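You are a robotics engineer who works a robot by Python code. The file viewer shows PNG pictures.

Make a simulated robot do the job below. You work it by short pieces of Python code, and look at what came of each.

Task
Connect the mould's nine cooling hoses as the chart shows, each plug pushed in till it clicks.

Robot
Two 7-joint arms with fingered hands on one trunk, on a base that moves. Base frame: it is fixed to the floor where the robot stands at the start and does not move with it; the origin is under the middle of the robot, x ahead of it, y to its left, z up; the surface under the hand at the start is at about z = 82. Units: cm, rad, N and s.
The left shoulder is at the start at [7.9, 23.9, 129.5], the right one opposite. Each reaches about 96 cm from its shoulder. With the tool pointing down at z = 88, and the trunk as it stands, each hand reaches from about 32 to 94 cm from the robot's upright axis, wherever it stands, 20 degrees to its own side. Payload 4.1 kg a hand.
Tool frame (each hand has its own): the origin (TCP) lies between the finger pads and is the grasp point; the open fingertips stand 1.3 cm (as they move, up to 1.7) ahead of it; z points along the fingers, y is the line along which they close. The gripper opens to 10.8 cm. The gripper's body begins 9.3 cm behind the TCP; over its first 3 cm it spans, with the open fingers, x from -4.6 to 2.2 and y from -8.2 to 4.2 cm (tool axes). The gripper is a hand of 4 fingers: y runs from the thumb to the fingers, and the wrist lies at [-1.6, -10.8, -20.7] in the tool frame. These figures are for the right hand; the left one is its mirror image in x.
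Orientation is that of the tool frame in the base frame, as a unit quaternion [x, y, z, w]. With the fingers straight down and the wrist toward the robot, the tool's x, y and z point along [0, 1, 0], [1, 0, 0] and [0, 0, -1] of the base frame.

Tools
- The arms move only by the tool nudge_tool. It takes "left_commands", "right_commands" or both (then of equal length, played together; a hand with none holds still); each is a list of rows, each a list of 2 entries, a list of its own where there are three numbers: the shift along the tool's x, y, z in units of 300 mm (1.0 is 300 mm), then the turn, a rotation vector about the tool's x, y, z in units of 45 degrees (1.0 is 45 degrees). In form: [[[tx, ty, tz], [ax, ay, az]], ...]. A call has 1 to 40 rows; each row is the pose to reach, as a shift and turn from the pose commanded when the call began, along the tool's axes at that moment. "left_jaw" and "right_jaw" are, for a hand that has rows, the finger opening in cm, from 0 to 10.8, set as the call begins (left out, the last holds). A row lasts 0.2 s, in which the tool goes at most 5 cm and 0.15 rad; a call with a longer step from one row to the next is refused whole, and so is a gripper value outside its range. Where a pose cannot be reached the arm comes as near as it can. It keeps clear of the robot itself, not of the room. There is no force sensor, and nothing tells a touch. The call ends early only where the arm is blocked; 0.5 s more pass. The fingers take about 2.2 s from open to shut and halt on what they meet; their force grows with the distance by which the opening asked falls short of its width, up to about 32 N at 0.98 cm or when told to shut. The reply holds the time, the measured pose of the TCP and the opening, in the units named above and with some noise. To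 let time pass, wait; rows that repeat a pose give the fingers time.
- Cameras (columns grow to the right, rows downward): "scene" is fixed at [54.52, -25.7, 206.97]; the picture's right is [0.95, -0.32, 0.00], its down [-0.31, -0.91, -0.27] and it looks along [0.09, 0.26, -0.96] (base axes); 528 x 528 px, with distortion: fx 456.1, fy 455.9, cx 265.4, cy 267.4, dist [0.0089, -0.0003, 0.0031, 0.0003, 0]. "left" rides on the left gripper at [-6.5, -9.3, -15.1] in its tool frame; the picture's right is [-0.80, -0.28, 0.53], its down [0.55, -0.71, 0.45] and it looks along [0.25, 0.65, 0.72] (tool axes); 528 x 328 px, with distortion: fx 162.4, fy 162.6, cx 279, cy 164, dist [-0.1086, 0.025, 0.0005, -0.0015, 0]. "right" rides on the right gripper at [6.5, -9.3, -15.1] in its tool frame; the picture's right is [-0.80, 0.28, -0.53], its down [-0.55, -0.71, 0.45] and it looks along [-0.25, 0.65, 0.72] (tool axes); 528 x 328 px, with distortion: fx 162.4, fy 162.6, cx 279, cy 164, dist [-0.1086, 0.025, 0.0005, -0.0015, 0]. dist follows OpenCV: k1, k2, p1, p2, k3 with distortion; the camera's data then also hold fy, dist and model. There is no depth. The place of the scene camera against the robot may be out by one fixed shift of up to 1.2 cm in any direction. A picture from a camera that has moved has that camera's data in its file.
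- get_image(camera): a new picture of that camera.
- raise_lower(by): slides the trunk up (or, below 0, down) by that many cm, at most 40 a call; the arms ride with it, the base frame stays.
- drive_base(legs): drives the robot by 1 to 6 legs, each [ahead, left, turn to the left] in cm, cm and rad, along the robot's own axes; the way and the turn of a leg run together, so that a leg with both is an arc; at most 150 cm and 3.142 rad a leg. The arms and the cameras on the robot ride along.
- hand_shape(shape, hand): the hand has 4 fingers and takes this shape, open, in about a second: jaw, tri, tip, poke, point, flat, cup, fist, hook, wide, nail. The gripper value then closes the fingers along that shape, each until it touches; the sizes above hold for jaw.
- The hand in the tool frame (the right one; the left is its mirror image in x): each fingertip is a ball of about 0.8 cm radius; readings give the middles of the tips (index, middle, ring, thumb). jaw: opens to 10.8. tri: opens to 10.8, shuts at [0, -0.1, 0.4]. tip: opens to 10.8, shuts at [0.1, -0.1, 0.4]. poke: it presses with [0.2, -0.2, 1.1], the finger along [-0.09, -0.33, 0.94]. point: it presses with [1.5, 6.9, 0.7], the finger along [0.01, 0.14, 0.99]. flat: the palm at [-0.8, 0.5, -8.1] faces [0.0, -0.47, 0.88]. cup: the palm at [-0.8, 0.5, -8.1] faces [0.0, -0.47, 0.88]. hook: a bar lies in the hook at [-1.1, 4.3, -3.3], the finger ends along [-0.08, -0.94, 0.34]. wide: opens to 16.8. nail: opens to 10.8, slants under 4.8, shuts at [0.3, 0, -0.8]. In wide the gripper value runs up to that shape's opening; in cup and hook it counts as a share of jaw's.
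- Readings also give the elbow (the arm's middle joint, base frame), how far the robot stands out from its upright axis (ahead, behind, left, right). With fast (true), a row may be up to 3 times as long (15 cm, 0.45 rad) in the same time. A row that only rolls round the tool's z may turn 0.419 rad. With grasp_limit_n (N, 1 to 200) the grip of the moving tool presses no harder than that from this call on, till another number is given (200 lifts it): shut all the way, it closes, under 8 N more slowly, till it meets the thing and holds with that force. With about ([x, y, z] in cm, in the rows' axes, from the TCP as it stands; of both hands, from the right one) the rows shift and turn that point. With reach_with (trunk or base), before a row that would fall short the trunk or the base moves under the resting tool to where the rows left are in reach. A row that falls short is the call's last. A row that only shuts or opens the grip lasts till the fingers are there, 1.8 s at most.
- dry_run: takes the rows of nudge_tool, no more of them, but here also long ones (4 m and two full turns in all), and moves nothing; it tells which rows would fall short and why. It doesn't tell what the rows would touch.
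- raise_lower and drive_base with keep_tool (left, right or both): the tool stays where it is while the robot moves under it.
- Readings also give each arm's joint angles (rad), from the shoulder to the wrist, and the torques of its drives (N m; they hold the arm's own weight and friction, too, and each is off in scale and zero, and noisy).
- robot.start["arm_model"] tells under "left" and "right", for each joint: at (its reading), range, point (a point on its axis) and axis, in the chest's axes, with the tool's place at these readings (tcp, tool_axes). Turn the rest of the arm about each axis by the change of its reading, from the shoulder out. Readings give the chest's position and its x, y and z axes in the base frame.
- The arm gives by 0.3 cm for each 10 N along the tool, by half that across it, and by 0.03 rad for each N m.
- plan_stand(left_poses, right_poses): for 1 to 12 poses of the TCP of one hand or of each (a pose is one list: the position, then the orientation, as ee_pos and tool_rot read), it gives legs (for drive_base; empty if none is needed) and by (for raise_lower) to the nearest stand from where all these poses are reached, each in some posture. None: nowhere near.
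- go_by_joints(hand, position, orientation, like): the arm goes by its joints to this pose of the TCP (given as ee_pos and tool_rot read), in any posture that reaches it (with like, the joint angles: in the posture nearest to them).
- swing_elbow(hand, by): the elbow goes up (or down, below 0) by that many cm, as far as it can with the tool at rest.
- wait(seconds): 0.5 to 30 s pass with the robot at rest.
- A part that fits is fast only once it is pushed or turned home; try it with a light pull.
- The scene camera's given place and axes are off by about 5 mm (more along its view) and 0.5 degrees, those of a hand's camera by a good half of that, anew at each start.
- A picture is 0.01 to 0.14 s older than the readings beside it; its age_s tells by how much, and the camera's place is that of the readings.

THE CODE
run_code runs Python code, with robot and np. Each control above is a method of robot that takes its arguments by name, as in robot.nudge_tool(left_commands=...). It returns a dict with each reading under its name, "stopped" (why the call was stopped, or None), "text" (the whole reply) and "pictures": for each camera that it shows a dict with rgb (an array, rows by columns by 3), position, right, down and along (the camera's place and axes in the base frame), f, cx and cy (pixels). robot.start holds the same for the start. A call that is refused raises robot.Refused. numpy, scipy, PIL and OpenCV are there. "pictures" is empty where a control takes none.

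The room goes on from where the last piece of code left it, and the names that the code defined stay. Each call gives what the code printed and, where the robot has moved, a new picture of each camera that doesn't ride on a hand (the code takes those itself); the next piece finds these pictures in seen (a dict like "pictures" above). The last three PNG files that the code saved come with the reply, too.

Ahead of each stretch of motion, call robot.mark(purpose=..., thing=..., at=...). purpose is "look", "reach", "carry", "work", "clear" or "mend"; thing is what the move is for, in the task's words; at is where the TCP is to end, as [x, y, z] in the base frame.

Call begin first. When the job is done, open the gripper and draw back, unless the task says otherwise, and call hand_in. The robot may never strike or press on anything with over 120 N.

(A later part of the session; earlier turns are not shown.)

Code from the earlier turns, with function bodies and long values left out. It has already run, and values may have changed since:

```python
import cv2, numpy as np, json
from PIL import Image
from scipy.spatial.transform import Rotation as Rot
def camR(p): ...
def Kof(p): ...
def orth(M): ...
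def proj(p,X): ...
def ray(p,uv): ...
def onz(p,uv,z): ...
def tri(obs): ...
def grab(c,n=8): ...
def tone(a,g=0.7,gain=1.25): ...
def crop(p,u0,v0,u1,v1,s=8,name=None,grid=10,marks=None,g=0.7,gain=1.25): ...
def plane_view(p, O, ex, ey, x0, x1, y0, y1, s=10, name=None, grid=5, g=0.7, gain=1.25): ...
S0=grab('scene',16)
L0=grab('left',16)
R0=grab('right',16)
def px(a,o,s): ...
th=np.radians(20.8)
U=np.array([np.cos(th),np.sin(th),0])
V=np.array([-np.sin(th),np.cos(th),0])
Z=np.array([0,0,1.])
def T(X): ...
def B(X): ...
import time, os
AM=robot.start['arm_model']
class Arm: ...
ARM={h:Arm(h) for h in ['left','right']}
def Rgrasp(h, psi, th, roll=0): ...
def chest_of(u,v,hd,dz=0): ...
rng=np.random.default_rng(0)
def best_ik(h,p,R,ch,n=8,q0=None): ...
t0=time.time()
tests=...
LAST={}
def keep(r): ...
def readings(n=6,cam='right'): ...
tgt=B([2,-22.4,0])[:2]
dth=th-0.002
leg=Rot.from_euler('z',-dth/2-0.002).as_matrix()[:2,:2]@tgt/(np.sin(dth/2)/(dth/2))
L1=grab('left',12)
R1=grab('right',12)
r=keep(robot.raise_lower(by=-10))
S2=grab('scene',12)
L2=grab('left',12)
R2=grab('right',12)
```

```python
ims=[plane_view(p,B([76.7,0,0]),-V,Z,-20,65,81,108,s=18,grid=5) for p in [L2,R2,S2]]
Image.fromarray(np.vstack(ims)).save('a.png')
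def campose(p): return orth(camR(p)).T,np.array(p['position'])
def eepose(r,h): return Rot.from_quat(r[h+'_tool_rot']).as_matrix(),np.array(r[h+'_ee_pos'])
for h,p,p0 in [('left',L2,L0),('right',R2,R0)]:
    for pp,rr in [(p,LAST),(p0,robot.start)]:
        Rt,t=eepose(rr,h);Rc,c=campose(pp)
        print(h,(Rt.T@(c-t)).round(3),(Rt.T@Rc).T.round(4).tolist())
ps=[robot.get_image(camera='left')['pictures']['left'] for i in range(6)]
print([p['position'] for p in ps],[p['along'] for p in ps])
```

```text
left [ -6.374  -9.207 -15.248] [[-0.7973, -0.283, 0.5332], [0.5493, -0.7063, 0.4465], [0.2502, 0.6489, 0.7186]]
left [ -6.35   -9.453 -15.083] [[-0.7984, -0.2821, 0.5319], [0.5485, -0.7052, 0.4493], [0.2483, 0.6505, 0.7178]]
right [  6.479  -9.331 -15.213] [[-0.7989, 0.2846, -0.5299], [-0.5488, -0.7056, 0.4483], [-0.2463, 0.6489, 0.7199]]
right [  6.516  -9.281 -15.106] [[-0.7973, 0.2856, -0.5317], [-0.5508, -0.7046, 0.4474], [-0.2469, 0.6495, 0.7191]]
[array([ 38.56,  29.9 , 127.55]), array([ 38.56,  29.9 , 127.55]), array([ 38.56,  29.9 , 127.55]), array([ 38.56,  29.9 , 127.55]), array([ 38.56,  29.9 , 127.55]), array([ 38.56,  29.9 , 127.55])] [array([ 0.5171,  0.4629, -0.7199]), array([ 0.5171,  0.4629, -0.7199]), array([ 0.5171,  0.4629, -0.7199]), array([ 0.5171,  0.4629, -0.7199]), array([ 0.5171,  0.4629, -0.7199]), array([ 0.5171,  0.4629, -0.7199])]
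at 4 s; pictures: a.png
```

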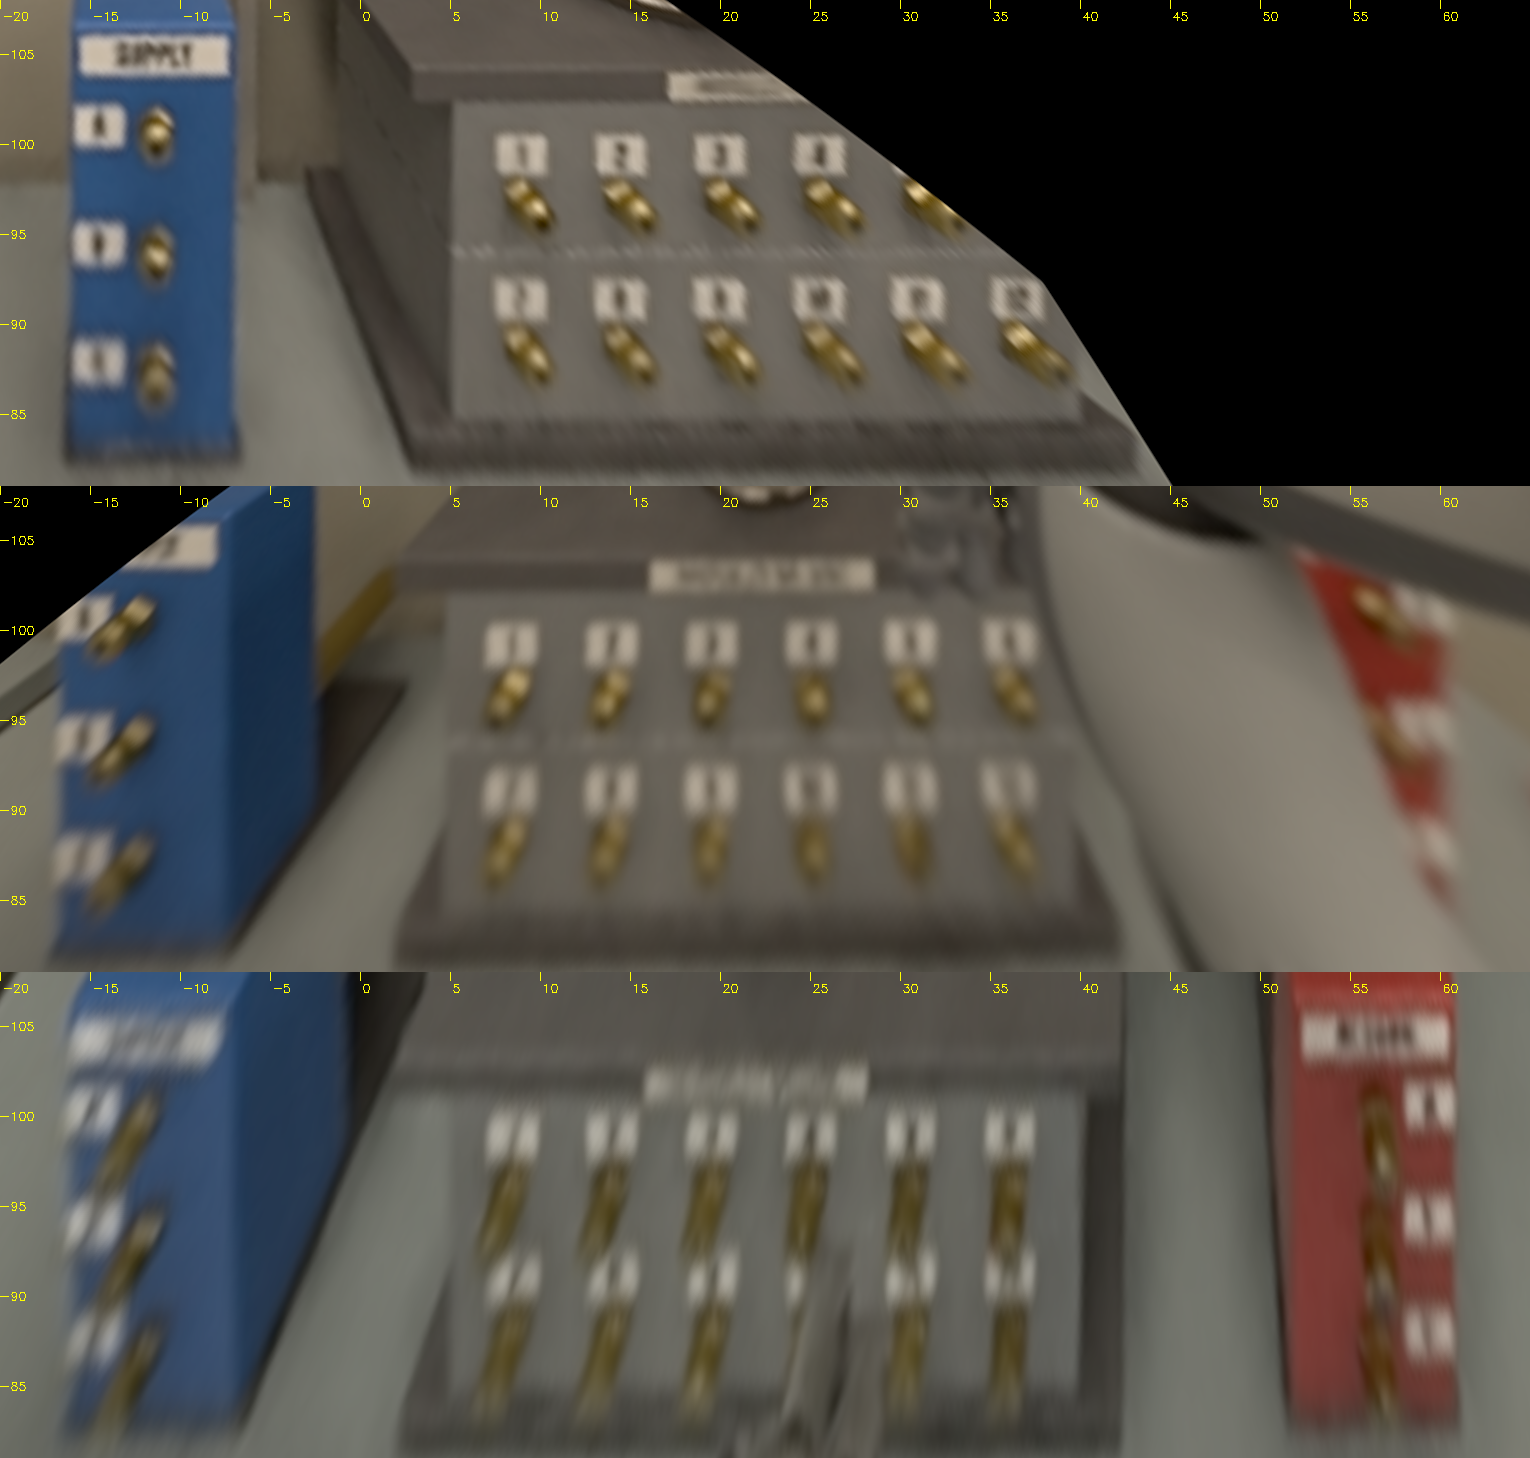

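```python
from scipy.optimize import least_squares
from scipy.ndimage import gaussian_filter
SIG={'left':0.75,'right':1.25,'scene':0.8}
G=dict(yaw=20.8,Uf=76.7,V1=-8.6,pitch=5.5,z2=97.3,z1=89.3,dl=2.1,Vb=11.4,Vr=-56.3,zC=88.0,dz=6.5,ml=3.2)
def frame(G):
    a=np.radians(G['yaw']);u=np.array([np.cos(a),np.sin(a),0]);v=np.array([-np.sin(a),np.cos(a),0])
    O=B([G['Uf'],-22.4,0]);return O,u,v
def port_vz(G,n):
    if isinstance(n,int): return G['V1']-G['pitch']*((n-1)%6),(G['z2'] if n<=6 else G['z1'])
    i='ABCDEF'.index(n);return (G['Vb'] if i<3 else G['Vr']),G['zC']+G['dz']*(2-i%3)
def facept(G,vv,z,out=0):
    O,u,v=frame(G);return O+v*(vv+22.4)+Z*z-u*out
def port(G,n,out=0): return facept(G,*port_vz(G,n),out)
def label(G,n):
    vv,z=port_vz(G,n)
    if isinstance(n,int): return facept(G,vv,z+G['dl'])
    return facept(G,vv+(G['ml'] if n in 'ABC' else -G['ml']),z)
NAMES=list(range(1,13))+list('ABCDEF')
def polycov(polys,u0,v0,W,H,sig,ss=8):
    m=np.zeros((H*ss,W*ss),np.uint8)
    for q in polys:
        pts=((np.asarray(q)-[u0,v0]+0.5)*ss-0.5)*16
        cv2.fillConvexPoly(m,np.round(pts).astype(np.int32),255,cv2.LINE_8,4)
    m=cv2.resize(m.astype(np.float32)/255,(W,H),interpolation=cv2.INTER_AREA)
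    return gaussian_filter(m,sig) if sig else m
def rect3(c,a,b,w,h,n=1): return np.array([c-a*w/2-b*h/2,c+a*w/2-b*h/2,c+a*w/2+b*h/2,c-a*w/2+b*h/2])
def cylhull(p,a,b,r):
    d=(b-a)/np.linalg.norm(b-a);e1=np.cross(d,[0.1,0.2,1.]);e1/=np.linalg.norm(e1);e2=np.cross(d,e1)
    t=np.linspace(0,2*np.pi,32,endpoint=False);ring=r*(np.outer(np.cos(t),e1)+np.outer(np.sin(t),e2))
    uv=proj(p,np.r_[a+ring,b+ring]).astype(np.float32);return cv2.convexHull(uv).reshape(-1,2)
LW,LH=2.8,2.2
def fit_label(p,n,G,sig=None,init=(0,0)):
    sig=sig or SIG[p['cam']];O,u,v=frame(G);c=label(G,n);uc=proj(p,c)
    big=proj(p,rect3(c,v,Z,LW+1.0,LH+0.9));Hh,Ww=p['rgb'].shape[:2]
    u0,v0=np.floor(big.min(0)-4).astype(int);u1,v1=np.ceil(big.max(0)+5).astype(int)
    if u0<0 or v0<0 or u1>Ww or v1>Hh: return None
    W,H=u1-u0,v1-v0;img=np.asarray(p['rgb'],float)[v0:v1,u0:u1,2]
    lab=proj(p,rect3(c,v,Z,LW,LH));dig=proj(p,rect3(c,v,Z,(0.7 if (not isinstance(n,int) or n<10) else 1.3),1.5))
    soc=[cylhull(p,port(G,m),port(G,m,1.4),0.95) for m in NAMES if np.linalg.norm(port(G,m)-c)<9]
    def res(x):
        sc=polycov([s+x for s in soc],u0,v0,W,H,0)
        l=gaussian_filter(polycov([lab+x],u0,v0,W,H,0)*(1-sc),sig);d=gaussian_filter(polycov([dig+x],u0,v0,W,H,0)*(1-sc),sig);s=gaussian_filter(sc,sig)
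        w=polycov([big+x0],u0,v0,W,H,0.7)*np.clip(1-1.5*s0,0.05,1)
        A=np.stack([np.ones_like(l),l,d,s],-1).reshape(-1,4)*w.reshape(-1,1);y=(img*w).ravel()
        k=np.linalg.lstsq(A,y,rcond=None)[0];res.k=k;res.w=w
        return A@k-y
    x0=np.array(init,float)
    for it in range(3):
        s0=polycov([s+x0 for s in soc],u0,v0,W,H,sig)
        for j in range(3):
            r0=res(x0);J=np.stack([(res(x0+e)-res(x0-e))/0.5 for e in np.eye(2)*0.25],1)
            dx=-np.linalg.lstsq(J,r0,rcond=None)[0];x0=x0+np.clip(dx,-1,1)
    r0=res(x0);rms=np.sqrt((r0**2).sum()/(res.w**2).sum())
    return uc+x0,x0,res.k[1],rms/max(res.k[1],1e-3)
VIEWS={'S0':S0,'L0':L0,'R0':R0,'L1':L1,'R1':R1,'L2':L2,'R2':R2}
OBS={}
for k,p in VIEWS.items():
    OBS[k]={}
    s=''
    for n in NAMES:
        o=fit_label(p,n,G)
        if o is None: continue
        s+=f" {n}:({o[1][0]:.1f},{o[1][1]:.1f}|{o[2]:.0f},{o[3]:.2f})"
        if o[2]>25 and o[3]<0.13: OBS[k][n]=o[0]
    print(k,s)
```

```text
S0  1:(-0.4,0.5|72,0.06) 2:(-0.4,0.4|74,0.07) 3:(-0.4,0.4|69,0.07) 4:(-0.5,0.4|65,0.07) 5:(-0.3,0.4|62,0.09) 6:(-0.4,0.3|69,0.06) 7:(-0.2,0.4|69,0.07) 8:(-0.2,0.1|68,0.07) 9:(-0.3,0.1|72,0.06) 10:(-0.2,0.2|65,0.09) 11:(-0.2,0.0|68,0.09) 12:(-0.1,0.1|71,0.07) A:(-0.5,0.5|82,0.07) B:(-0.4,0.1|85,0.07) C:(-0.3,0.1|84,0.07) D:(-0.7,-0.0|95,0.10) E:(-0.6,-0.4|91,0.11) F:(-0.3,-0.2|81,0.11)
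L0  1:(1.0,-0.9|64,0.06) 2:(1.0,-0.9|70,0.06) 3:(0.9,-1.0|71,0.08) 4:(0.9,-1.1|70,0.08) 5:(0.8,-1.0|72,0.07) 6:(0.8,-1.3|63,0.06) 7:(0.7,-0.6|70,0.06) 8:(0.8,-0.6|78,0.06) 9:(0.7,-0.8|65,0.05) 10:(0.7,-0.9|87,0.05) 11:(0.7,-1.1|81,0.05) 12:(0.7,-1.0|77,0.06) A:(0.8,0.0|74,0.08) B:(0.7,0.1|76,0.09) C:(0.5,0.0|84,0.08) F:(0.9,-1.1|72,0.08)
R0  1:(0.1,-0.0|59,0.03) 2:(0.1,-0.2|61,0.03) 3:(0.1,-0.4|62,0.03) 4:(0.2,-0.6|65,0.03) 5:(0.0,-0.6|65,0.03) 6:(-0.1,-0.7|61,0.02) 7:(-0.2,0.0|61,0.03) 8:(-0.1,-0.2|61,0.03) 9:(0.0,-0.3|62,0.02) 10:(-0.0,-0.5|70,0.03) 11:(-0.0,-0.6|73,0.02) 12:(-0.2,-0.6|66,0.02) C:(-1.5,0.4|47,0.08) D:(4.9,-3.8|35,0.11) E:(8.3,-5.4|-4,1958.57) F:(0.7,-0.9|34,0.09)
L1  1:(1.4,-0.6|67,0.07) 2:(1.5,-0.7|72,0.07) 3:(1.7,-0.8|73,0.08) 4:(1.9,-0.9|70,0.07) 5:(2.4,-1.3|66,0.07) 6:(3.1,-1.7|63,0.08) 7:(1.2,-0.4|70,0.05) 8:(1.2,-0.4|65,0.06) 9:(1.3,-0.5|66,0.08) 10:(1.4,-0.7|72,0.06) 11:(1.7,-0.8|71,0.07) 12:(2.1,-1.0|67,0.05) A:(0.6,-0.1|70,0.08) B:(0.6,0.0|69,0.07) C:(0.6,-0.0|78,0.07)
R1  1:(-0.1,0.3|61,0.03) 2:(0.0,0.1|63,0.04) 3:(0.2,-0.0|69,0.04) 4:(0.3,-0.0|67,0.03) 5:(0.4,-0.1|67,0.03) 6:(0.4,-0.2|59,0.02) 7:(-0.4,0.4|69,0.03) 8:(-0.1,0.3|63,0.03) 9:(-0.1,0.0|66,0.03) 10:(0.1,0.1|67,0.03) 11:(0.2,-0.0|69,0.03) 12:(0.3,-0.0|68,0.02) A:(-1.5,-0.0|55,0.09) B:(-1.5,0.3|41,0.07) C:(-1.3,0.2|50,0.04) D:(-0.4,-0.4|76,0.06) E:(-1.1,-0.5|20,0.11) F:(2.4,-0.6|7,0.10)
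L2  1:(1.4,-1.1|66,0.07) 2:(1.5,-1.1|68,0.09) 3:(1.8,-1.3|64,0.08) 7:(1.0,-0.6|66,0.07) 8:(1.1,-0.6|68,0.07) 9:(1.3,-0.9|68,0.07) 10:(1.6,-1.1|70,0.09) 11:(2.1,-1.5|74,0.08) A:(0.3,-0.4|74,0.10) B:(0.2,-0.1|69,0.10) C:(0.3,-0.0|69,0.08)
R2  1:(-0.9,0.1|61,0.05) 2:(-0.7,0.1|61,0.04) 3:(-0.5,0.1|56,0.04) 4:(-0.2,0.0|58,0.04) 5:(-0.1,-0.1|65,0.04) 6:(0.0,-0.2|63,0.04) 7:(-1.1,0.3|59,0.04) 8:(-0.8,0.1|63,0.03) 9:(-0.7,0.1|64,0.04) 10:(-0.5,0.1|66,0.03) 11:(-0.3,0.0|72,0.04) 12:(-0.1,-0.3|63,0.05) B:(0.7,-0.4|-16,10835.57) C:(0.6,0.3|-16,9434.42) D:(-1.3,-0.3|83,0.09) E:(-0.4,-0.2|69,0.09) F:(1.1,0.8|7,0.70)
at 4 s; pictures: none, as the robot has not moved
```

```python
for k,bad in {'R0':['C','D','E','F'],'R1':['A','B','D','E','F'],'R2':['B','C','D','E','F']}.items():
    for n in bad: OBS[k].pop(n,None)
CAL={c:np.zeros(6) for c in ['left','right','scene']}
def corr(p,x):
    # x: shift (cm) and turn (rad) in the camera's own axes
    Rc,c=campose(p);q=dict(p);R2_=Rc@cv2.Rodrigues(np.array(x[3:6],float))[0]
    q['position']=c+Rc@x[:3];q['right'],q['down'],q['along']=R2_.T;return q
GK=['yaw','Uf','V1','pitch','z2','z1','Vb','Vr','zC','dz']
EXTRA=[]
def BA(verbose=True,sv=(0.07,0.001)):
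    global G,CAL,VC
    ks=list(OBS);cams=['left','right','scene']
    def unpack(x):
        g=dict(G);g.update(zip(GK,x[:len(GK)]));o=len(GK)
        cal={c:x[o+6*i:o+6*i+6] for i,c in enumerate(cams)};o+=18
        return g,cal,{k:x[o+6*i:o+6*i+6] for i,k in enumerate(ks)}
    def res(x,det=False):
        g,cal,vc=unpack(x);R=[];D={}
        LB={n:label(g,n) for n in NAMES}
        for k in ks:
            p=VIEWS[k];q=corr(corr(p,cal[p['cam']]),vc[k]);ns=list(OBS[k])
            e=proj(q,np.array([LB[n] for n in ns]))-np.array([OBS[k][n] for n in ns]);D[k]=e
            R.append(e.ravel()/0.12)
            R.append(vc[k]/np.r_[[sv[0]]*3,[sv[1]]*3]*(30 if p['cam']=='scene' else 1))
        for c in cams: R.append(cal[c]/(np.r_[[0.8]*3,[0.007]*3] if c=='scene' else np.r_[[0.25]*3,[0.004]*3]))
        for f in EXTRA: R.append(f(g,cal))
        return D if det else np.concatenate(R)
    x0=np.r_[[G[k] for k in GK],np.concatenate([CAL[c] for c in cams]),np.zeros(6*len(ks))]
    s=least_squares(res,x0,loss='soft_l1',f_scale=2.0,x_scale='jac')
    G,CAL,VC=unpack(s.x);sd=np.sqrt(np.diag(np.linalg.inv(s.jac.T@s.jac)))
    if verbose:
        print({k:(round(G[k],3),round(sd[i],3)) for i,k in enumerate(GK)})
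        for i,c in enumerate(cams): print(c,CAL[c].round(4),sd[len(GK)+6*i:len(GK)+6*i+6].round(4))
        D=res(s.x,True)
        for k in ks: print(k,len(D[k]),'rms',np.sqrt((D[k]**2).mean()).round(3),VC[k][:3].round(2),(VC[k][3:]*1000).round(1))
BA()
```

```text
{'yaw': (np.float64(21.104), np.float64(0.157)), 'Uf': (np.float64(76.588), np.float64(0.182)), 'V1': (np.float64(-8.862), np.float64(0.153)), 'pitch': (np.float64(5.48), np.float64(0.028)), 'z2': (np.float64(97.623), np.float64(0.269)), 'z1': (np.float64(89.674), np.float64(0.301)), 'Vb': (np.float64(11.107), np.float64(0.185)), 'Vr': (np.float64(-56.334), np.float64(0.313)), 'zC': (np.float64(88.409), np.float64(0.32)), 'dz': (np.float64(6.45), np.float64(0.041))}
left [ 0.1154 -0.1543  0.1215 -0.0009  0.0008 -0.0028] [0.1698 0.1822 0.1706 0.002  0.0015 0.0021]
right [ 0.0407  0.1315 -0.1081  0.0011  0.0053  0.0029] [0.1669 0.1727 0.1711 0.0022 0.0018 0.0021]
scene [ 0.7741 -0.5105 -0.2566 -0.005  -0.0051 -0.0025] [0.2672 0.2514 0.4322 0.0016 0.0018 0.0027]
S0 18 rms 0.074 [ 0. -0. -0.] [-0. -0. -0.]
L0 16 rms 0.077 [ 0.01 -0.03  0.03] [-0.1 -0.5  0.9]
R0 12 rms 0.072 [-0.    0.05 -0.09] [-0.7  0.1  0.5]
L1 15 rms 0.059 [-0.04  0.03 -0.01] [-0.   0.  -0.5]
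R1 13 rms 0.071 [-0.04  0.01 -0.  ] [ 0.7 -0.9 -0.4]
L2 11 rms 0.069 [ 0.04 -0.01 -0.02] [ 0.1  0.5 -0.5]
R2 12 rms 0.078 [ 0.04 -0.05  0.08] [0.1 1.2 0.2]
at 4 s; pictures: none, as the robot has not moved
```

```python
robot.mark(purpose='reach',thing='plug of the black hose in front of the mould',at=[73.2,3.4,84.0])
r=keep(robot.hand_shape(shape='tip',hand='right'));print(r['text'])
R3=grab('right',8)
crop(R3,200,90,400,300,s=5,name='a.png',grid=20)
```

```text
time_s: 4.9
left_ee_pos: [44.89, 39.03, 112.18]
left_tool_rot: [0.568, 0.823, -0.001, 0.0]
left_gripper_width: 10.77
left_shape: jaw
left_fingertips: [[-0.8, 6.07, 0.44], [1.04, 6.08, 0.4], [2.74, 6.16, 0.01], [0.66, -6.08, 0.16]]
left_joint angles: [0.421, 1.415, 0.044, 2.264, 1.285, -1.548, 0.791]
left_joint torques: [11.84, 18.18, 8.42, -0.66, -1.27, 0.57, 0.14]
left_elbow: [4.77, 43.42, 116.31]
right_ee_pos: [68.23, -5.5, 112.13]
right_tool_rot: [0.568, 0.823, -0.001, 0.001]
right_gripper_width: 10.36
right_shape: tip
right_fingertips: [[0.15, 5.72, 0.44], [-0.98, -0.45, -4.65], [-2.61, -0.77, -5.72], [-0.76, -6.11, 0.2]]
right_joint angles: [1.384, 0.792, -0.756, 1.852, -2.101, 1.801, -2.014]
right_joint torques: [20.27, 5.33, 8.47, -0.67, -0.14, -0.57, -0.16]
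right_elbow: [64.86, -42.0, 121.89]
trunk travel left (down, up): [-70.0, 24.0]
robot x, y, heading: [9.48, -20.01, 0.366]
stands out: [66.5, 28.9, 68.9, 47.6]
chest position: [10.16, -19.64, 119.32]
chest axes: [[0.9347, 0.3554, -0.0037], [-0.3554, 0.9347, -0.0013], [0.003, 0.0025, 1.0]]
at 5 s; pictures: scene, a.png
```

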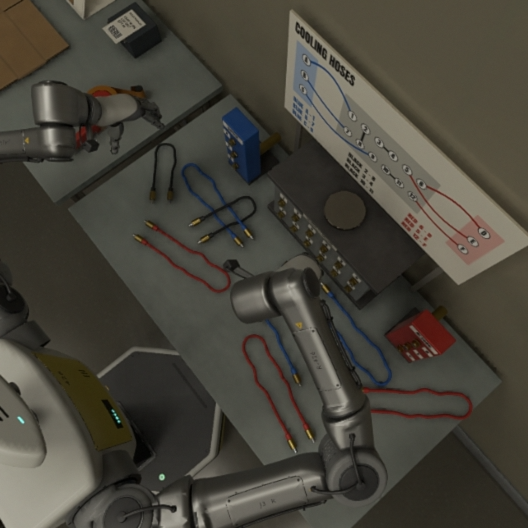

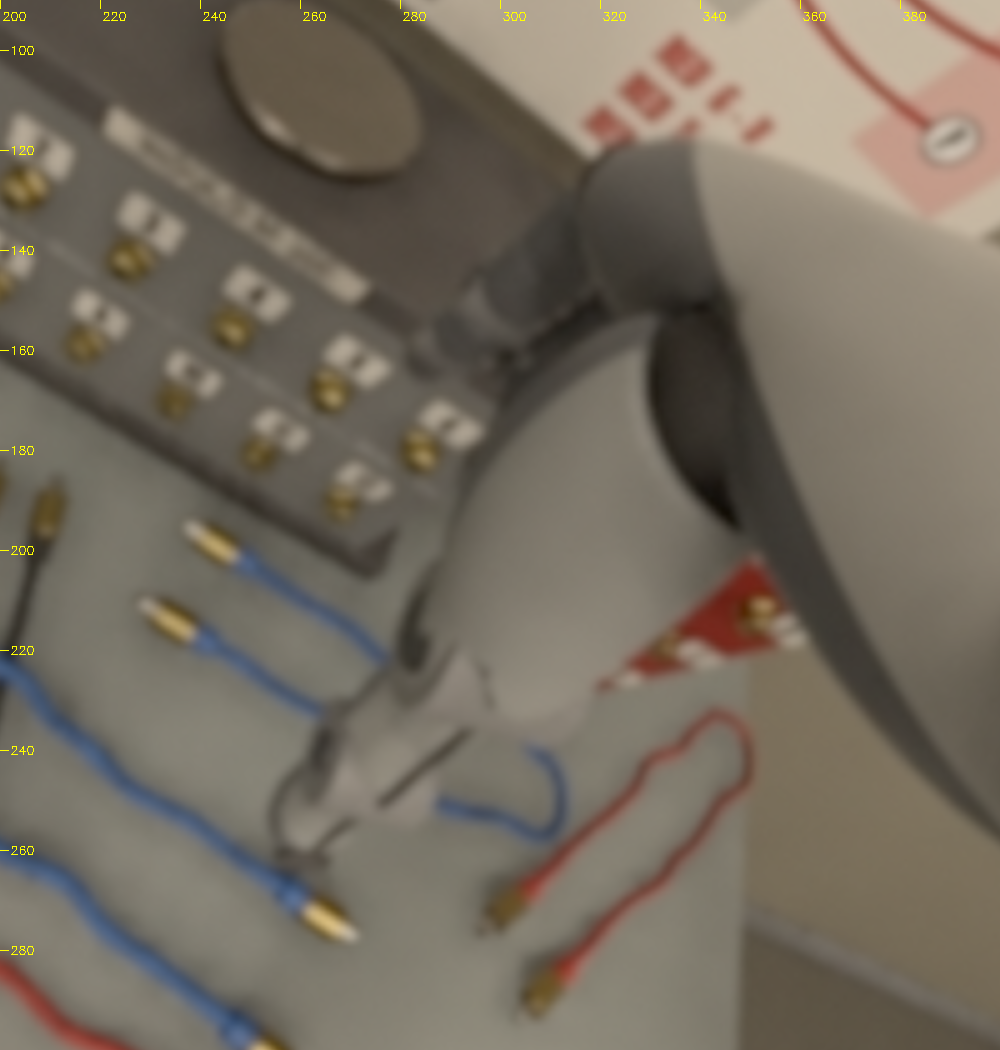

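```python
p=robot.get_image(camera='left')['pictures']['left'];print(p['position'],L2['position'],p['along'],L2['along'])
print(R3['position'],R2['position'],R3['along'],R2['along'])
MOUNT={}
MS={'left':[],'right':[]}
def note_mount(h,p,r):
    Rt,t=eepose(r,h);Rc,c=campose(p);MS[h].append((Rt.T@(c-t),Rt.T@Rc))
    MOUNT[h]=(orth(np.mean([m[1] for m in MS[h]],0)),np.mean([m[0] for m in MS[h]],0))
note_mount('left',L0,robot.start);note_mount('right',R0,robot.start);note_mount('left',p,LAST);note_mount('right',R3,LAST)
print(MOUNT)
def tool_of(p):
    Rc,c=campose(p);Rm,m=MOUNT[p['cam']];Rt=Rc@Rm.T;return Rt,c-Rt@m
def cur(h):
    p=robot.get_image(camera=h)['pictures'][h];p['cam']=h;return tool_of(p)
from scipy.interpolate import CubicSpline,PchipInterpolator
from scipy.spatial.transform import Slerp
def path_poses(start,wps,v=3.5,w=0.12,nmin=2,ease=True):
    # smooth path from start through waypoints [(R,p),...]; returns poses, one a row
    Ws=[start]+list(wps);Ps=np.array([a[1] for a in Ws]);Rs=Rot.from_matrix([a[0] for a in Ws])
    cost=[max(np.linalg.norm(Ps[i+1]-Ps[i])/v,(Rs[i].inv()*Rs[i+1]).magnitude()/w,1e-3) for i in range(len(Ws)-1)]
    s=np.r_[0,np.cumsum(cost)];f=PchipInterpolator(s,Ps) if len(Ws)>2 else (lambda t:Ps[0]+np.outer(t/s[-1],Ps[1]-Ps[0]))
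    sl=Slerp(s,Rs);td=np.linspace(0,s[-1],400);pd=f(td);rd=sl(np.clip(td,0,s[-1]))
    dc=np.maximum(np.linalg.norm(np.diff(pd,axis=0),axis=1)/v,(rd[:-1].inv()*rd[1:]).magnitude()/w);c=np.r_[0,np.cumsum(dc+1e-9)]
    n=max(nmin,int(np.ceil(c[-1]+(2 if ease and c[-1]>2 else 0))))
    wt=np.ones(n)
    if ease and n>=5: wt[0]=wt[-1]=0.35;wt[1]=wt[-2]=0.75
    t=np.clip(np.interp(np.cumsum(wt)/wt.sum()*c[-1],c,td),0,s[-1])
    return list(zip(sl(t).as_matrix(),f(t)))
def rows_of(start,poses):
    R0_,p0=start;return [[(R0_.T@(p-p0)/30).round(5).tolist(),(Rot.from_matrix(R0_.T@R).as_rotvec()/(np.pi/4)).round(5).tolist()] for R,p in poses]
def dry(h,wps,start=None,v=9,w=0.35):
    st=start or cur(h);ps=path_poses(st,wps,v=v,w=w,ease=False)
    if len(ps)>40: ps=[ps[i] for i in np.linspace(0,len(ps)-1,40).round().astype(int)]
    r=robot.dry_run(**{h+'_commands':rows_of(st,ps)});return r['text']
def brief(r,h):
    R,p=cur(h);print(h,'t',r['time_s'],'stopped',r['stopped'],'T',T(p).round(2),'w',r[h+'_gripper_width'],'q',np.round(r[h+'_joint angles'],2).tolist(),'chest z',r['chest position'][2])
def go(h,wps,jaw=None,v=3.5,w=0.12,hold=0,quiet=False,**kw):
    st=cur(h);ps=path_poses(st,wps,v=v,w=w);ps+=[ps[-1]]*hold
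    while ps:
        part,ps=ps[:40],ps[40:]
        a={h+'_commands':rows_of(st,part)}
        if jaw is not None:a[h+'_jaw']=jaw
        r=keep(robot.nudge_tool(**a,**kw));st=part[-1]
        if r['stopped'] or 'short' in r['text']: print(r['text'][:600]);break
    R,p=cur(h);err=p-wps[-1][1];ea=Rot.from_matrix(R@wps[-1][0].T).as_rotvec()
    if not quiet: brief(r,h);print('  err',T(err).round(2),(T(ea)*1000).round(0))
    return r
def C(p): return corr(p,CAL[p['cam']])
TH=32
Rk=Rgrasp('right',12,TH);pk=B([69.5,-22.9,83.9])
Ri=Rgrasp('right',0,TH)
print(dry('right',[(Rk,pk-Rk[:,2]*8),(Rk,pk),(Rk,pk+Z*5),(Ri,port(G,11,5)),(Ri,port(G,11,2.5))]))
ch=(np.array(LAST['chest position']),orth(np.array(LAST['chest axes']).T))
q=np.array(LAST['right_joint angles'])
for R_,p_ in path_poses(cur('right'),[(Rk,pk-Rk[:,2]*8),(Rk,pk),(Rk,pk+Z*5),(Ri,port(G,11,5))],v=8,w=.3,ease=False):
    q,e=ARM['right'].ik(ch[1].T@(p_-ch[0]),ch[1].T@R_,q);pts=ARM['right'].fk(q)[2]@ch[1].T+ch[0]
    print(q.round(2),round(e,4),T(pts[3]).round(0),T(pts[5]).round(0))
```

```text
[ 38.5   29.87 127.35] [ 38.56  29.9  127.55] [ 0.5172  0.4596 -0.722 ] [ 0.5171  0.4629 -0.7199]
[ 57.29  -2.69 127.2 ] [ 57.22  -2.7  127.31] [ 0.6945 -0.0035 -0.7195] [ 0.6945 -0.0021 -0.7195]
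{'left': (array([[-0.79881064,  0.54822804,  0.24768442],
       [-0.28320868, -0.70594868,  0.64917587],
       [ 0.5307489 ,  0.44842221,  0.71918226]]), array([ -6.33244637,  -9.35069004, -15.11547615])), 'right': (array([[-0.79760253, -0.55018473, -0.24723867],
       [ 0.28531003, -0.7052596 ,  0.64900469],
       [-0.53143992,  0.44710811,  0.71949006]]), array([  6.4907655 ,  -9.2600512 , -15.09473746]))}
every row is in reach
right fingertips at the last pose, as now bent (base frame): [[82.5, -7.7, 89.3], [76.9, -3.3, 93.0], [74.9, -3.8, 93.1], [77.5, 3.0, 89.1]]
[ 1.35  0.74 -0.8   1.91 -2.25  1.87 -1.7 ] 0.0 [ 46. -61. 120.] [ 50. -29. 129.]
[ 1.3   0.67 -0.85  1.94 -2.4   1.96 -1.39] 0.0 [ 47. -59. 117.] [ 49. -27. 124.]
[ 1.34  0.62 -1.03  1.9  -2.44  1.98 -1.  ] 0.0001 [ 48. -57. 117.] [ 49. -23. 119.]
[ 1.38  0.53 -1.21  1.79 -2.44  1.98 -0.62] 0.0001 [ 49. -53. 117.] [ 49. -20. 114.]
[ 1.35  0.41 -1.3   1.62 -2.46  1.98 -0.3 ] 0.0001 [ 49. -49. 114.] [ 51. -16. 108.]
[ 1.29  0.33 -1.34  1.4  -2.55  1.84 -0.33] 0.0 [ 48. -47. 111.] [ 54. -15. 102.]
[ 1.34  0.35 -1.29  1.4  -2.5   1.9  -0.34] 0.0 [ 49. -47. 113.] [ 56. -15. 106.]
[ 1.32  0.45 -1.27  1.39 -2.48  1.92 -0.31] 0.0 [ 48. -51. 114.] [ 59. -20. 106.]
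at 5 s; pictures: scene
```

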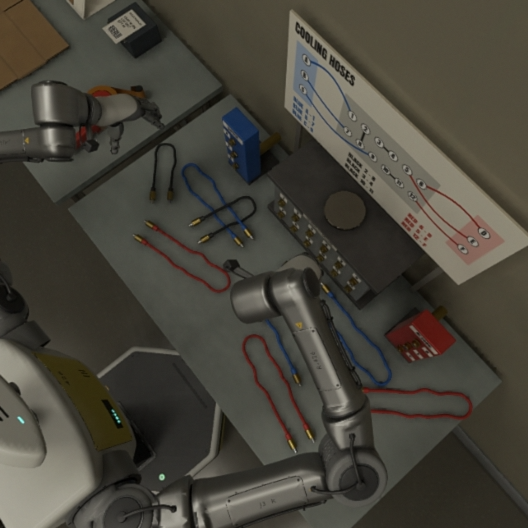

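```python
CMD={}
def sync(h):
    R1_,p1=cur(h);R2_,p2=eepose(LAST,h);CMD[h]=(orth(R1_+R2_),(p1+p2)/2)
sync('left');sync('right')
def go(h,wps,jaw=None,v=3.5,w=0.12,hold=0,quiet=False,ease=True,**kw):
    ps=path_poses(CMD[h],wps,v=v,w=w,ease=ease);ps+=[ps[-1]]*hold
    return play(h,ps,jaw,quiet,**kw)
def play(h,ps,jaw=None,quiet=False,**kw):
    while ps:
        part,ps=ps[:40],ps[40:]
        a={h+'_commands':rows_of(CMD[h],part)}
        if jaw is not None:a[h+'_jaw']=jaw
        r=keep(robot.nudge_tool(**a,**kw));CMD[h]=part[-1]
        extra=[l for l in r['text'].split('\n') if not l.startswith(('time_s','left_','right_','trunk travel','robot x','stands out','chest'))]
        if extra: print('NOTE',extra)
        if r['stopped']: print('STOPPED',r['stopped']);sync(h);break
    if not quiet: report(h)
    return r
def report(h):
    r=LAST;R,p=cur(h);R2_,p2=eepose(r,h)
    ea=Rot.from_matrix(R@CMD[h][0].T).as_rotvec()
    print(h,'t',r['time_s'],'T',T((p+p2)/2).round(2),'err',T(p-CMD[h][1]).round(2),T(p2-CMD[h][1]).round(2),(T(ea)*1000).round(0),'w',r[h+'_gripper_width'],'tips',r[h+'_fingertips'][0],r[h+'_fingertips'][3],'\n  q',np.round(r[h+'_joint angles'],2).tolist(),'tau',r[h+'_joint torques'],'chest z',r['chest position'][2])
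robot.mark(purpose='reach',thing='plug of the black hose in front of the mould',at=pk.round(1).tolist())
r=go('right',[(Rk,pk-Rk[:,2]*6)],jaw=2.6)
print(r['right_fingertips'])
R4=grab('right',10);L4=grab('left',10);S4=grab('scene',10)
crop(R4,130,70,370,270,s=6,name='a.png',grid=20)
crop(L4,400,20,528,170,s=6,name='b.png',grid=20)
```

```text
NOTE ["right joints allow a turn about the tool's z of: [4.363, -1.571]"]
right t 9.1 T [ 66.46 -23.55  89.18] err [0.11 0.06 0.25] [ 0.04 -0.05  0.14] [ 2. -0. -3.] w 2.64 tips [0.01, 2.02, 0.45] [-0.01, -2.15, 0.36] 
  q [1.54, 0.39, -1.59, 1.53, -2.22, 1.76, -0.1] tau [21.44, 5.91, 8.23, -1.01, -0.16, 0.46, -0.16] chest z 119.36
[[0.01, 2.02, 0.45], [-1.03, -0.36, -5.01], [-2.72, -0.8, -5.95], [-0.01, -2.15, 0.36]]
at 9 s; pictures: scene, a.png, b.png
```

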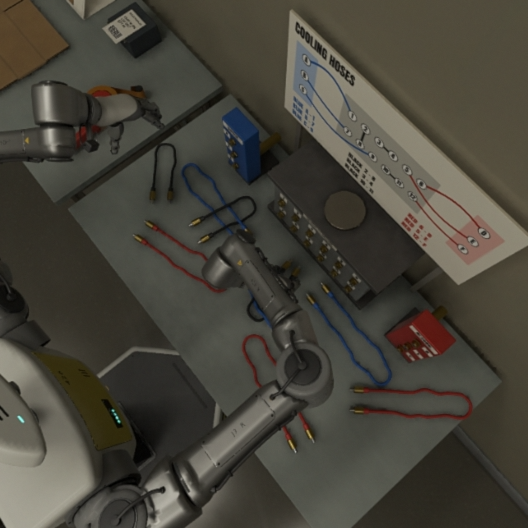

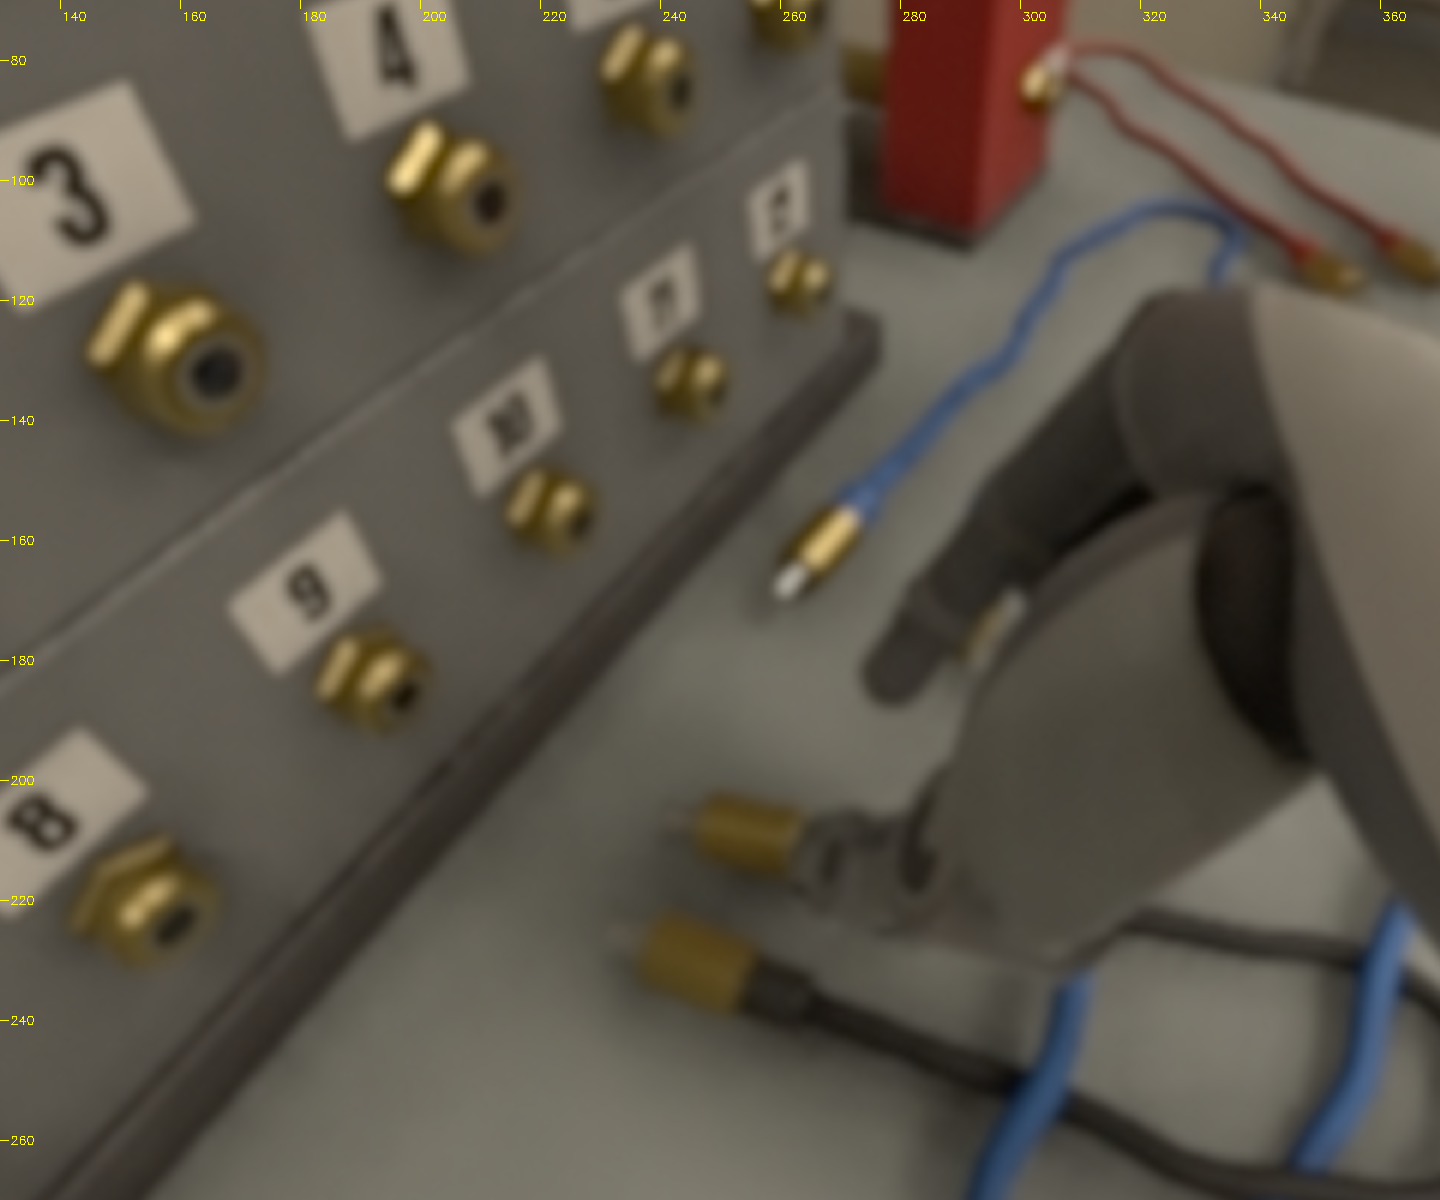

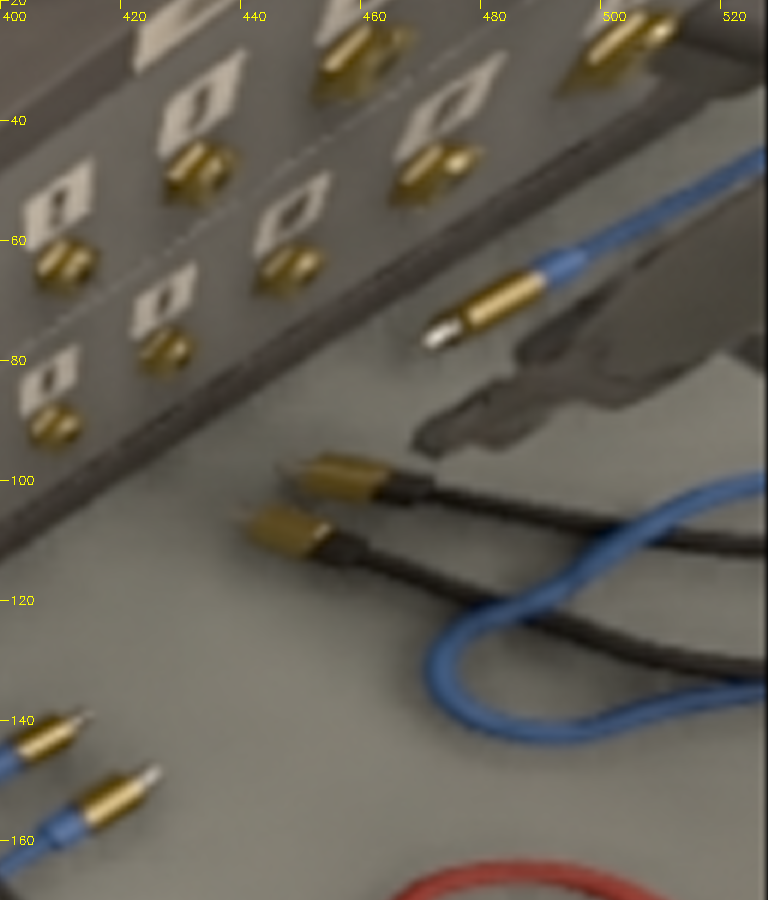

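```python
def addview(k,p,skip=(),thr=0.13,show=True):
    VIEWS[k]=p;OBS[k]={};s='';q=C(p)
    for n in NAMES:
        if n in skip: continue
        o=fit_label(q,n,G)
        if o is None: continue
        s+=f" {n}:({o[1][0]:.1f},{o[1][1]:.1f}|{o[2]:.0f},{o[3]:.2f})"
        if o[2]>35 and o[3]<thr: OBS[k][n]=o[0]
    if show: print(k,s)
addview('R4',R4,skip='DEFABC',thr=0.2);addview('L4',L4,skip=[11,12])
BA(sv=(0.08,0.0015))
def CV(k): return corr(C(VIEWS[k]),VC[k])
def circle(c,d,r,n=40):
    d=d/np.linalg.norm(d);e1=np.cross(d,[0.01,0.02,1.]);e1/=np.linalg.norm(e1);e2=np.cross(d,e1);t=np.linspace(0,2*np.pi,n)
    return c+r*(np.outer(np.cos(t),e1)+np.outer(np.sin(t),e2))
def overlay(p,box,s,lines,name=None,grid=20,**kw):
    im=crop(p,*box,s=s,grid=grid,**kw)
    for L,col in lines:
        L=np.asarray(L);uv=proj(p,L) if L.shape[1]==3 else L
        cv2.polylines(im,[np.round((uv-box[:2])*s*16).astype(np.int32)],False,col,1,cv2.LINE_AA,4)
    if name: Image.fromarray(im).save(name)
    return im
q=CV('R4');O,u,v=frame(G);lines=[]
for n in range(1,13):
    r_=rect3(label(G,n),v,Z,LW,LH);lines.append((np.r_[r_,r_[:1]],(0,255,255)))
    lines+= [(circle(port(G,n,1.2),u,0.8),(0,255,0)),(circle(port(G,n,1.2),u,0.33),(255,0,0))]
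Rt,t=tool_of(R4)
for i in [0,3]:
    c=t+Rt@LAST['right_fingertips'][i];lines.append((circle(c,c-q['position'],0.75),(255,0,255)))
overlay(q,(60,40,320,270),6,lines,'a.png')
```

```text
Traceback (most recent call last):
  File "code16", line 11, in <module>
    addview('R4',R4,skip='DEFABC',thr=0.2);addview('L4',L4,skip=[11,12])
    ~~~~~~~^^^^^^^^^^^^^^^^^^^^^^^^^^^^^^^
  File "code16", line 5, in addview
    if n in skip: continue
       ^^^^^^^^^
TypeError: 'in <string>' requires string as left operand, not int
at 9 s; pictures: none, as the robot has not moved
```

```python
addview('R4',R4,skip=list('DEFABC'),thr=0.2);addview('L4',L4,skip=[11,12])
BA(sv=(0.08,0.0015))
def CV(k): return corr(C(VIEWS[k]),VC[k])
def circle(c,d,r,n=40):
    d=d/np.linalg.norm(d);e1=np.cross(d,[0.01,0.02,1.]);e1/=np.linalg.norm(e1);e2=np.cross(d,e1);t=np.linspace(0,2*np.pi,n)
    return c+r*(np.outer(np.cos(t),e1)+np.outer(np.sin(t),e2))
def overlay(p,box,s,lines,name=None,grid=20,**kw):
    im=crop(p,*box,s=s,grid=grid,**kw)
    for L,col in lines:
        L=np.asarray(L);uv=proj(p,L) if L.shape[1]==3 else L
        cv2.polylines(im,[np.round((uv-box[:2])*s*16).astype(np.int32)],False,col,1,cv2.LINE_AA,4)
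    if name: Image.fromarray(im).save(name)
    return im
q=CV('R4');O,u,v=frame(G);lines=[]
for n in range(1,13):
    r_=rect3(label(G,n),v,Z,LW,LH);lines.append((np.r_[r_,r_[:1]],(0,255,255)))
    lines+= [(circle(port(G,n,1.2),u,0.8),(0,255,0)),(circle(port(G,n,1.2),u,0.33),(255,0,0))]
Rt,t=tool_of(R4)
for i in [0,3]:
    c=t+Rt@LAST['right_fingertips'][i];lines.append((circle(c,c-q['position'],0.75),(255,0,255)))
overlay(q,(60,40,320,270),6,lines,'a.png')
```

```text
R4  3:(0.5,-1.1|45,0.22) 4:(0.2,-0.9|47,0.16) 5:(-0.1,-0.8|49,0.12) 6:(-0.2,-0.6|52,0.10) 8:(0.3,-1.2|45,0.16) 9:(0.1,-1.2|48,0.12) 10:(-0.0,-0.9|47,0.11) 11:(-0.1,-0.9|51,0.08) 12:(-0.2,-0.9|58,0.07)
L4  1:(0.8,0.1|63,0.10) 2:(0.7,0.3|64,0.10) 3:(0.8,0.3|61,0.09) 7:(0.6,0.4|56,0.08) 8:(0.6,0.3|61,0.07) 9:(0.7,0.1|60,0.08) 10:(0.8,0.1|54,0.10) A:(0.7,0.4|71,0.11) B:(0.6,0.4|68,0.10) C:(0.7,0.3|72,0.08)
{'yaw': (np.float64(21.08), np.float64(0.132)), 'Uf': (np.float64(76.591), np.float64(0.102)), 'V1': (np.float64(-8.94), np.float64(0.092)), 'pitch': (np.float64(5.485), np.float64(0.016)), 'z2': (np.float64(97.617), np.float64(0.202)), 'z1': (np.float64(89.672), np.float64(0.217)), 'Vb': (np.float64(11.037), np.float64(0.122)), 'Vr': (np.float64(-56.447), np.float64(0.17)), 'zC': (np.float64(88.4), np.float64(0.229)), 'dz': (np.float64(6.446), np.float64(0.029))}
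left [ 1.217e-01 -1.902e-01  1.235e-01 -1.000e-04  8.000e-04 -2.500e-03] [0.1472 0.1279 0.1637 0.0019 0.0014 0.0018]
right [ 0.0613  0.1882 -0.1265  0.0008  0.0066  0.0038] [0.0888 0.1058 0.1702 0.0016 0.0017 0.0019]
scene [ 0.7797 -0.4359 -0.3323 -0.005  -0.0048 -0.0022] [0.2302 0.2101 0.2853 0.0016 0.0017 0.0023]
S0 18 rms 0.074 [ 0. -0. -0.] [-0. -0. -0.]
L0 16 rms 0.076 [ 0.04 -0.03  0.03] [-0.4 -0.4  0.9]
R0 12 rms 0.065 [-0.01  0.04 -0.1 ] [-0.6  0.1  0.6]
L1 15 rms 0.056 [-0.02  0.05 -0.01] [-0.2  0.5 -0.7]
R1 13 rms 0.07 [-0.01  0.03  0.  ] [ 1.3 -1.5 -1. ]
L2 11 rms 0.069 [ 0.06  0.01 -0.01] [-0.   1.1 -0.7]
R2 12 rms 0.073 [ 0.03 -0.06  0.07] [ 0.3  1.6 -0. ]
R4 8 rms 0.055 [-0.    0.01  0.  ] [-0.8  0.5  0.9]
L4 10 rms 0.066 [-0.07 -0.04  0.  ] [ 0.6 -1.   0.2]
at 9 s; pictures: a.png
```

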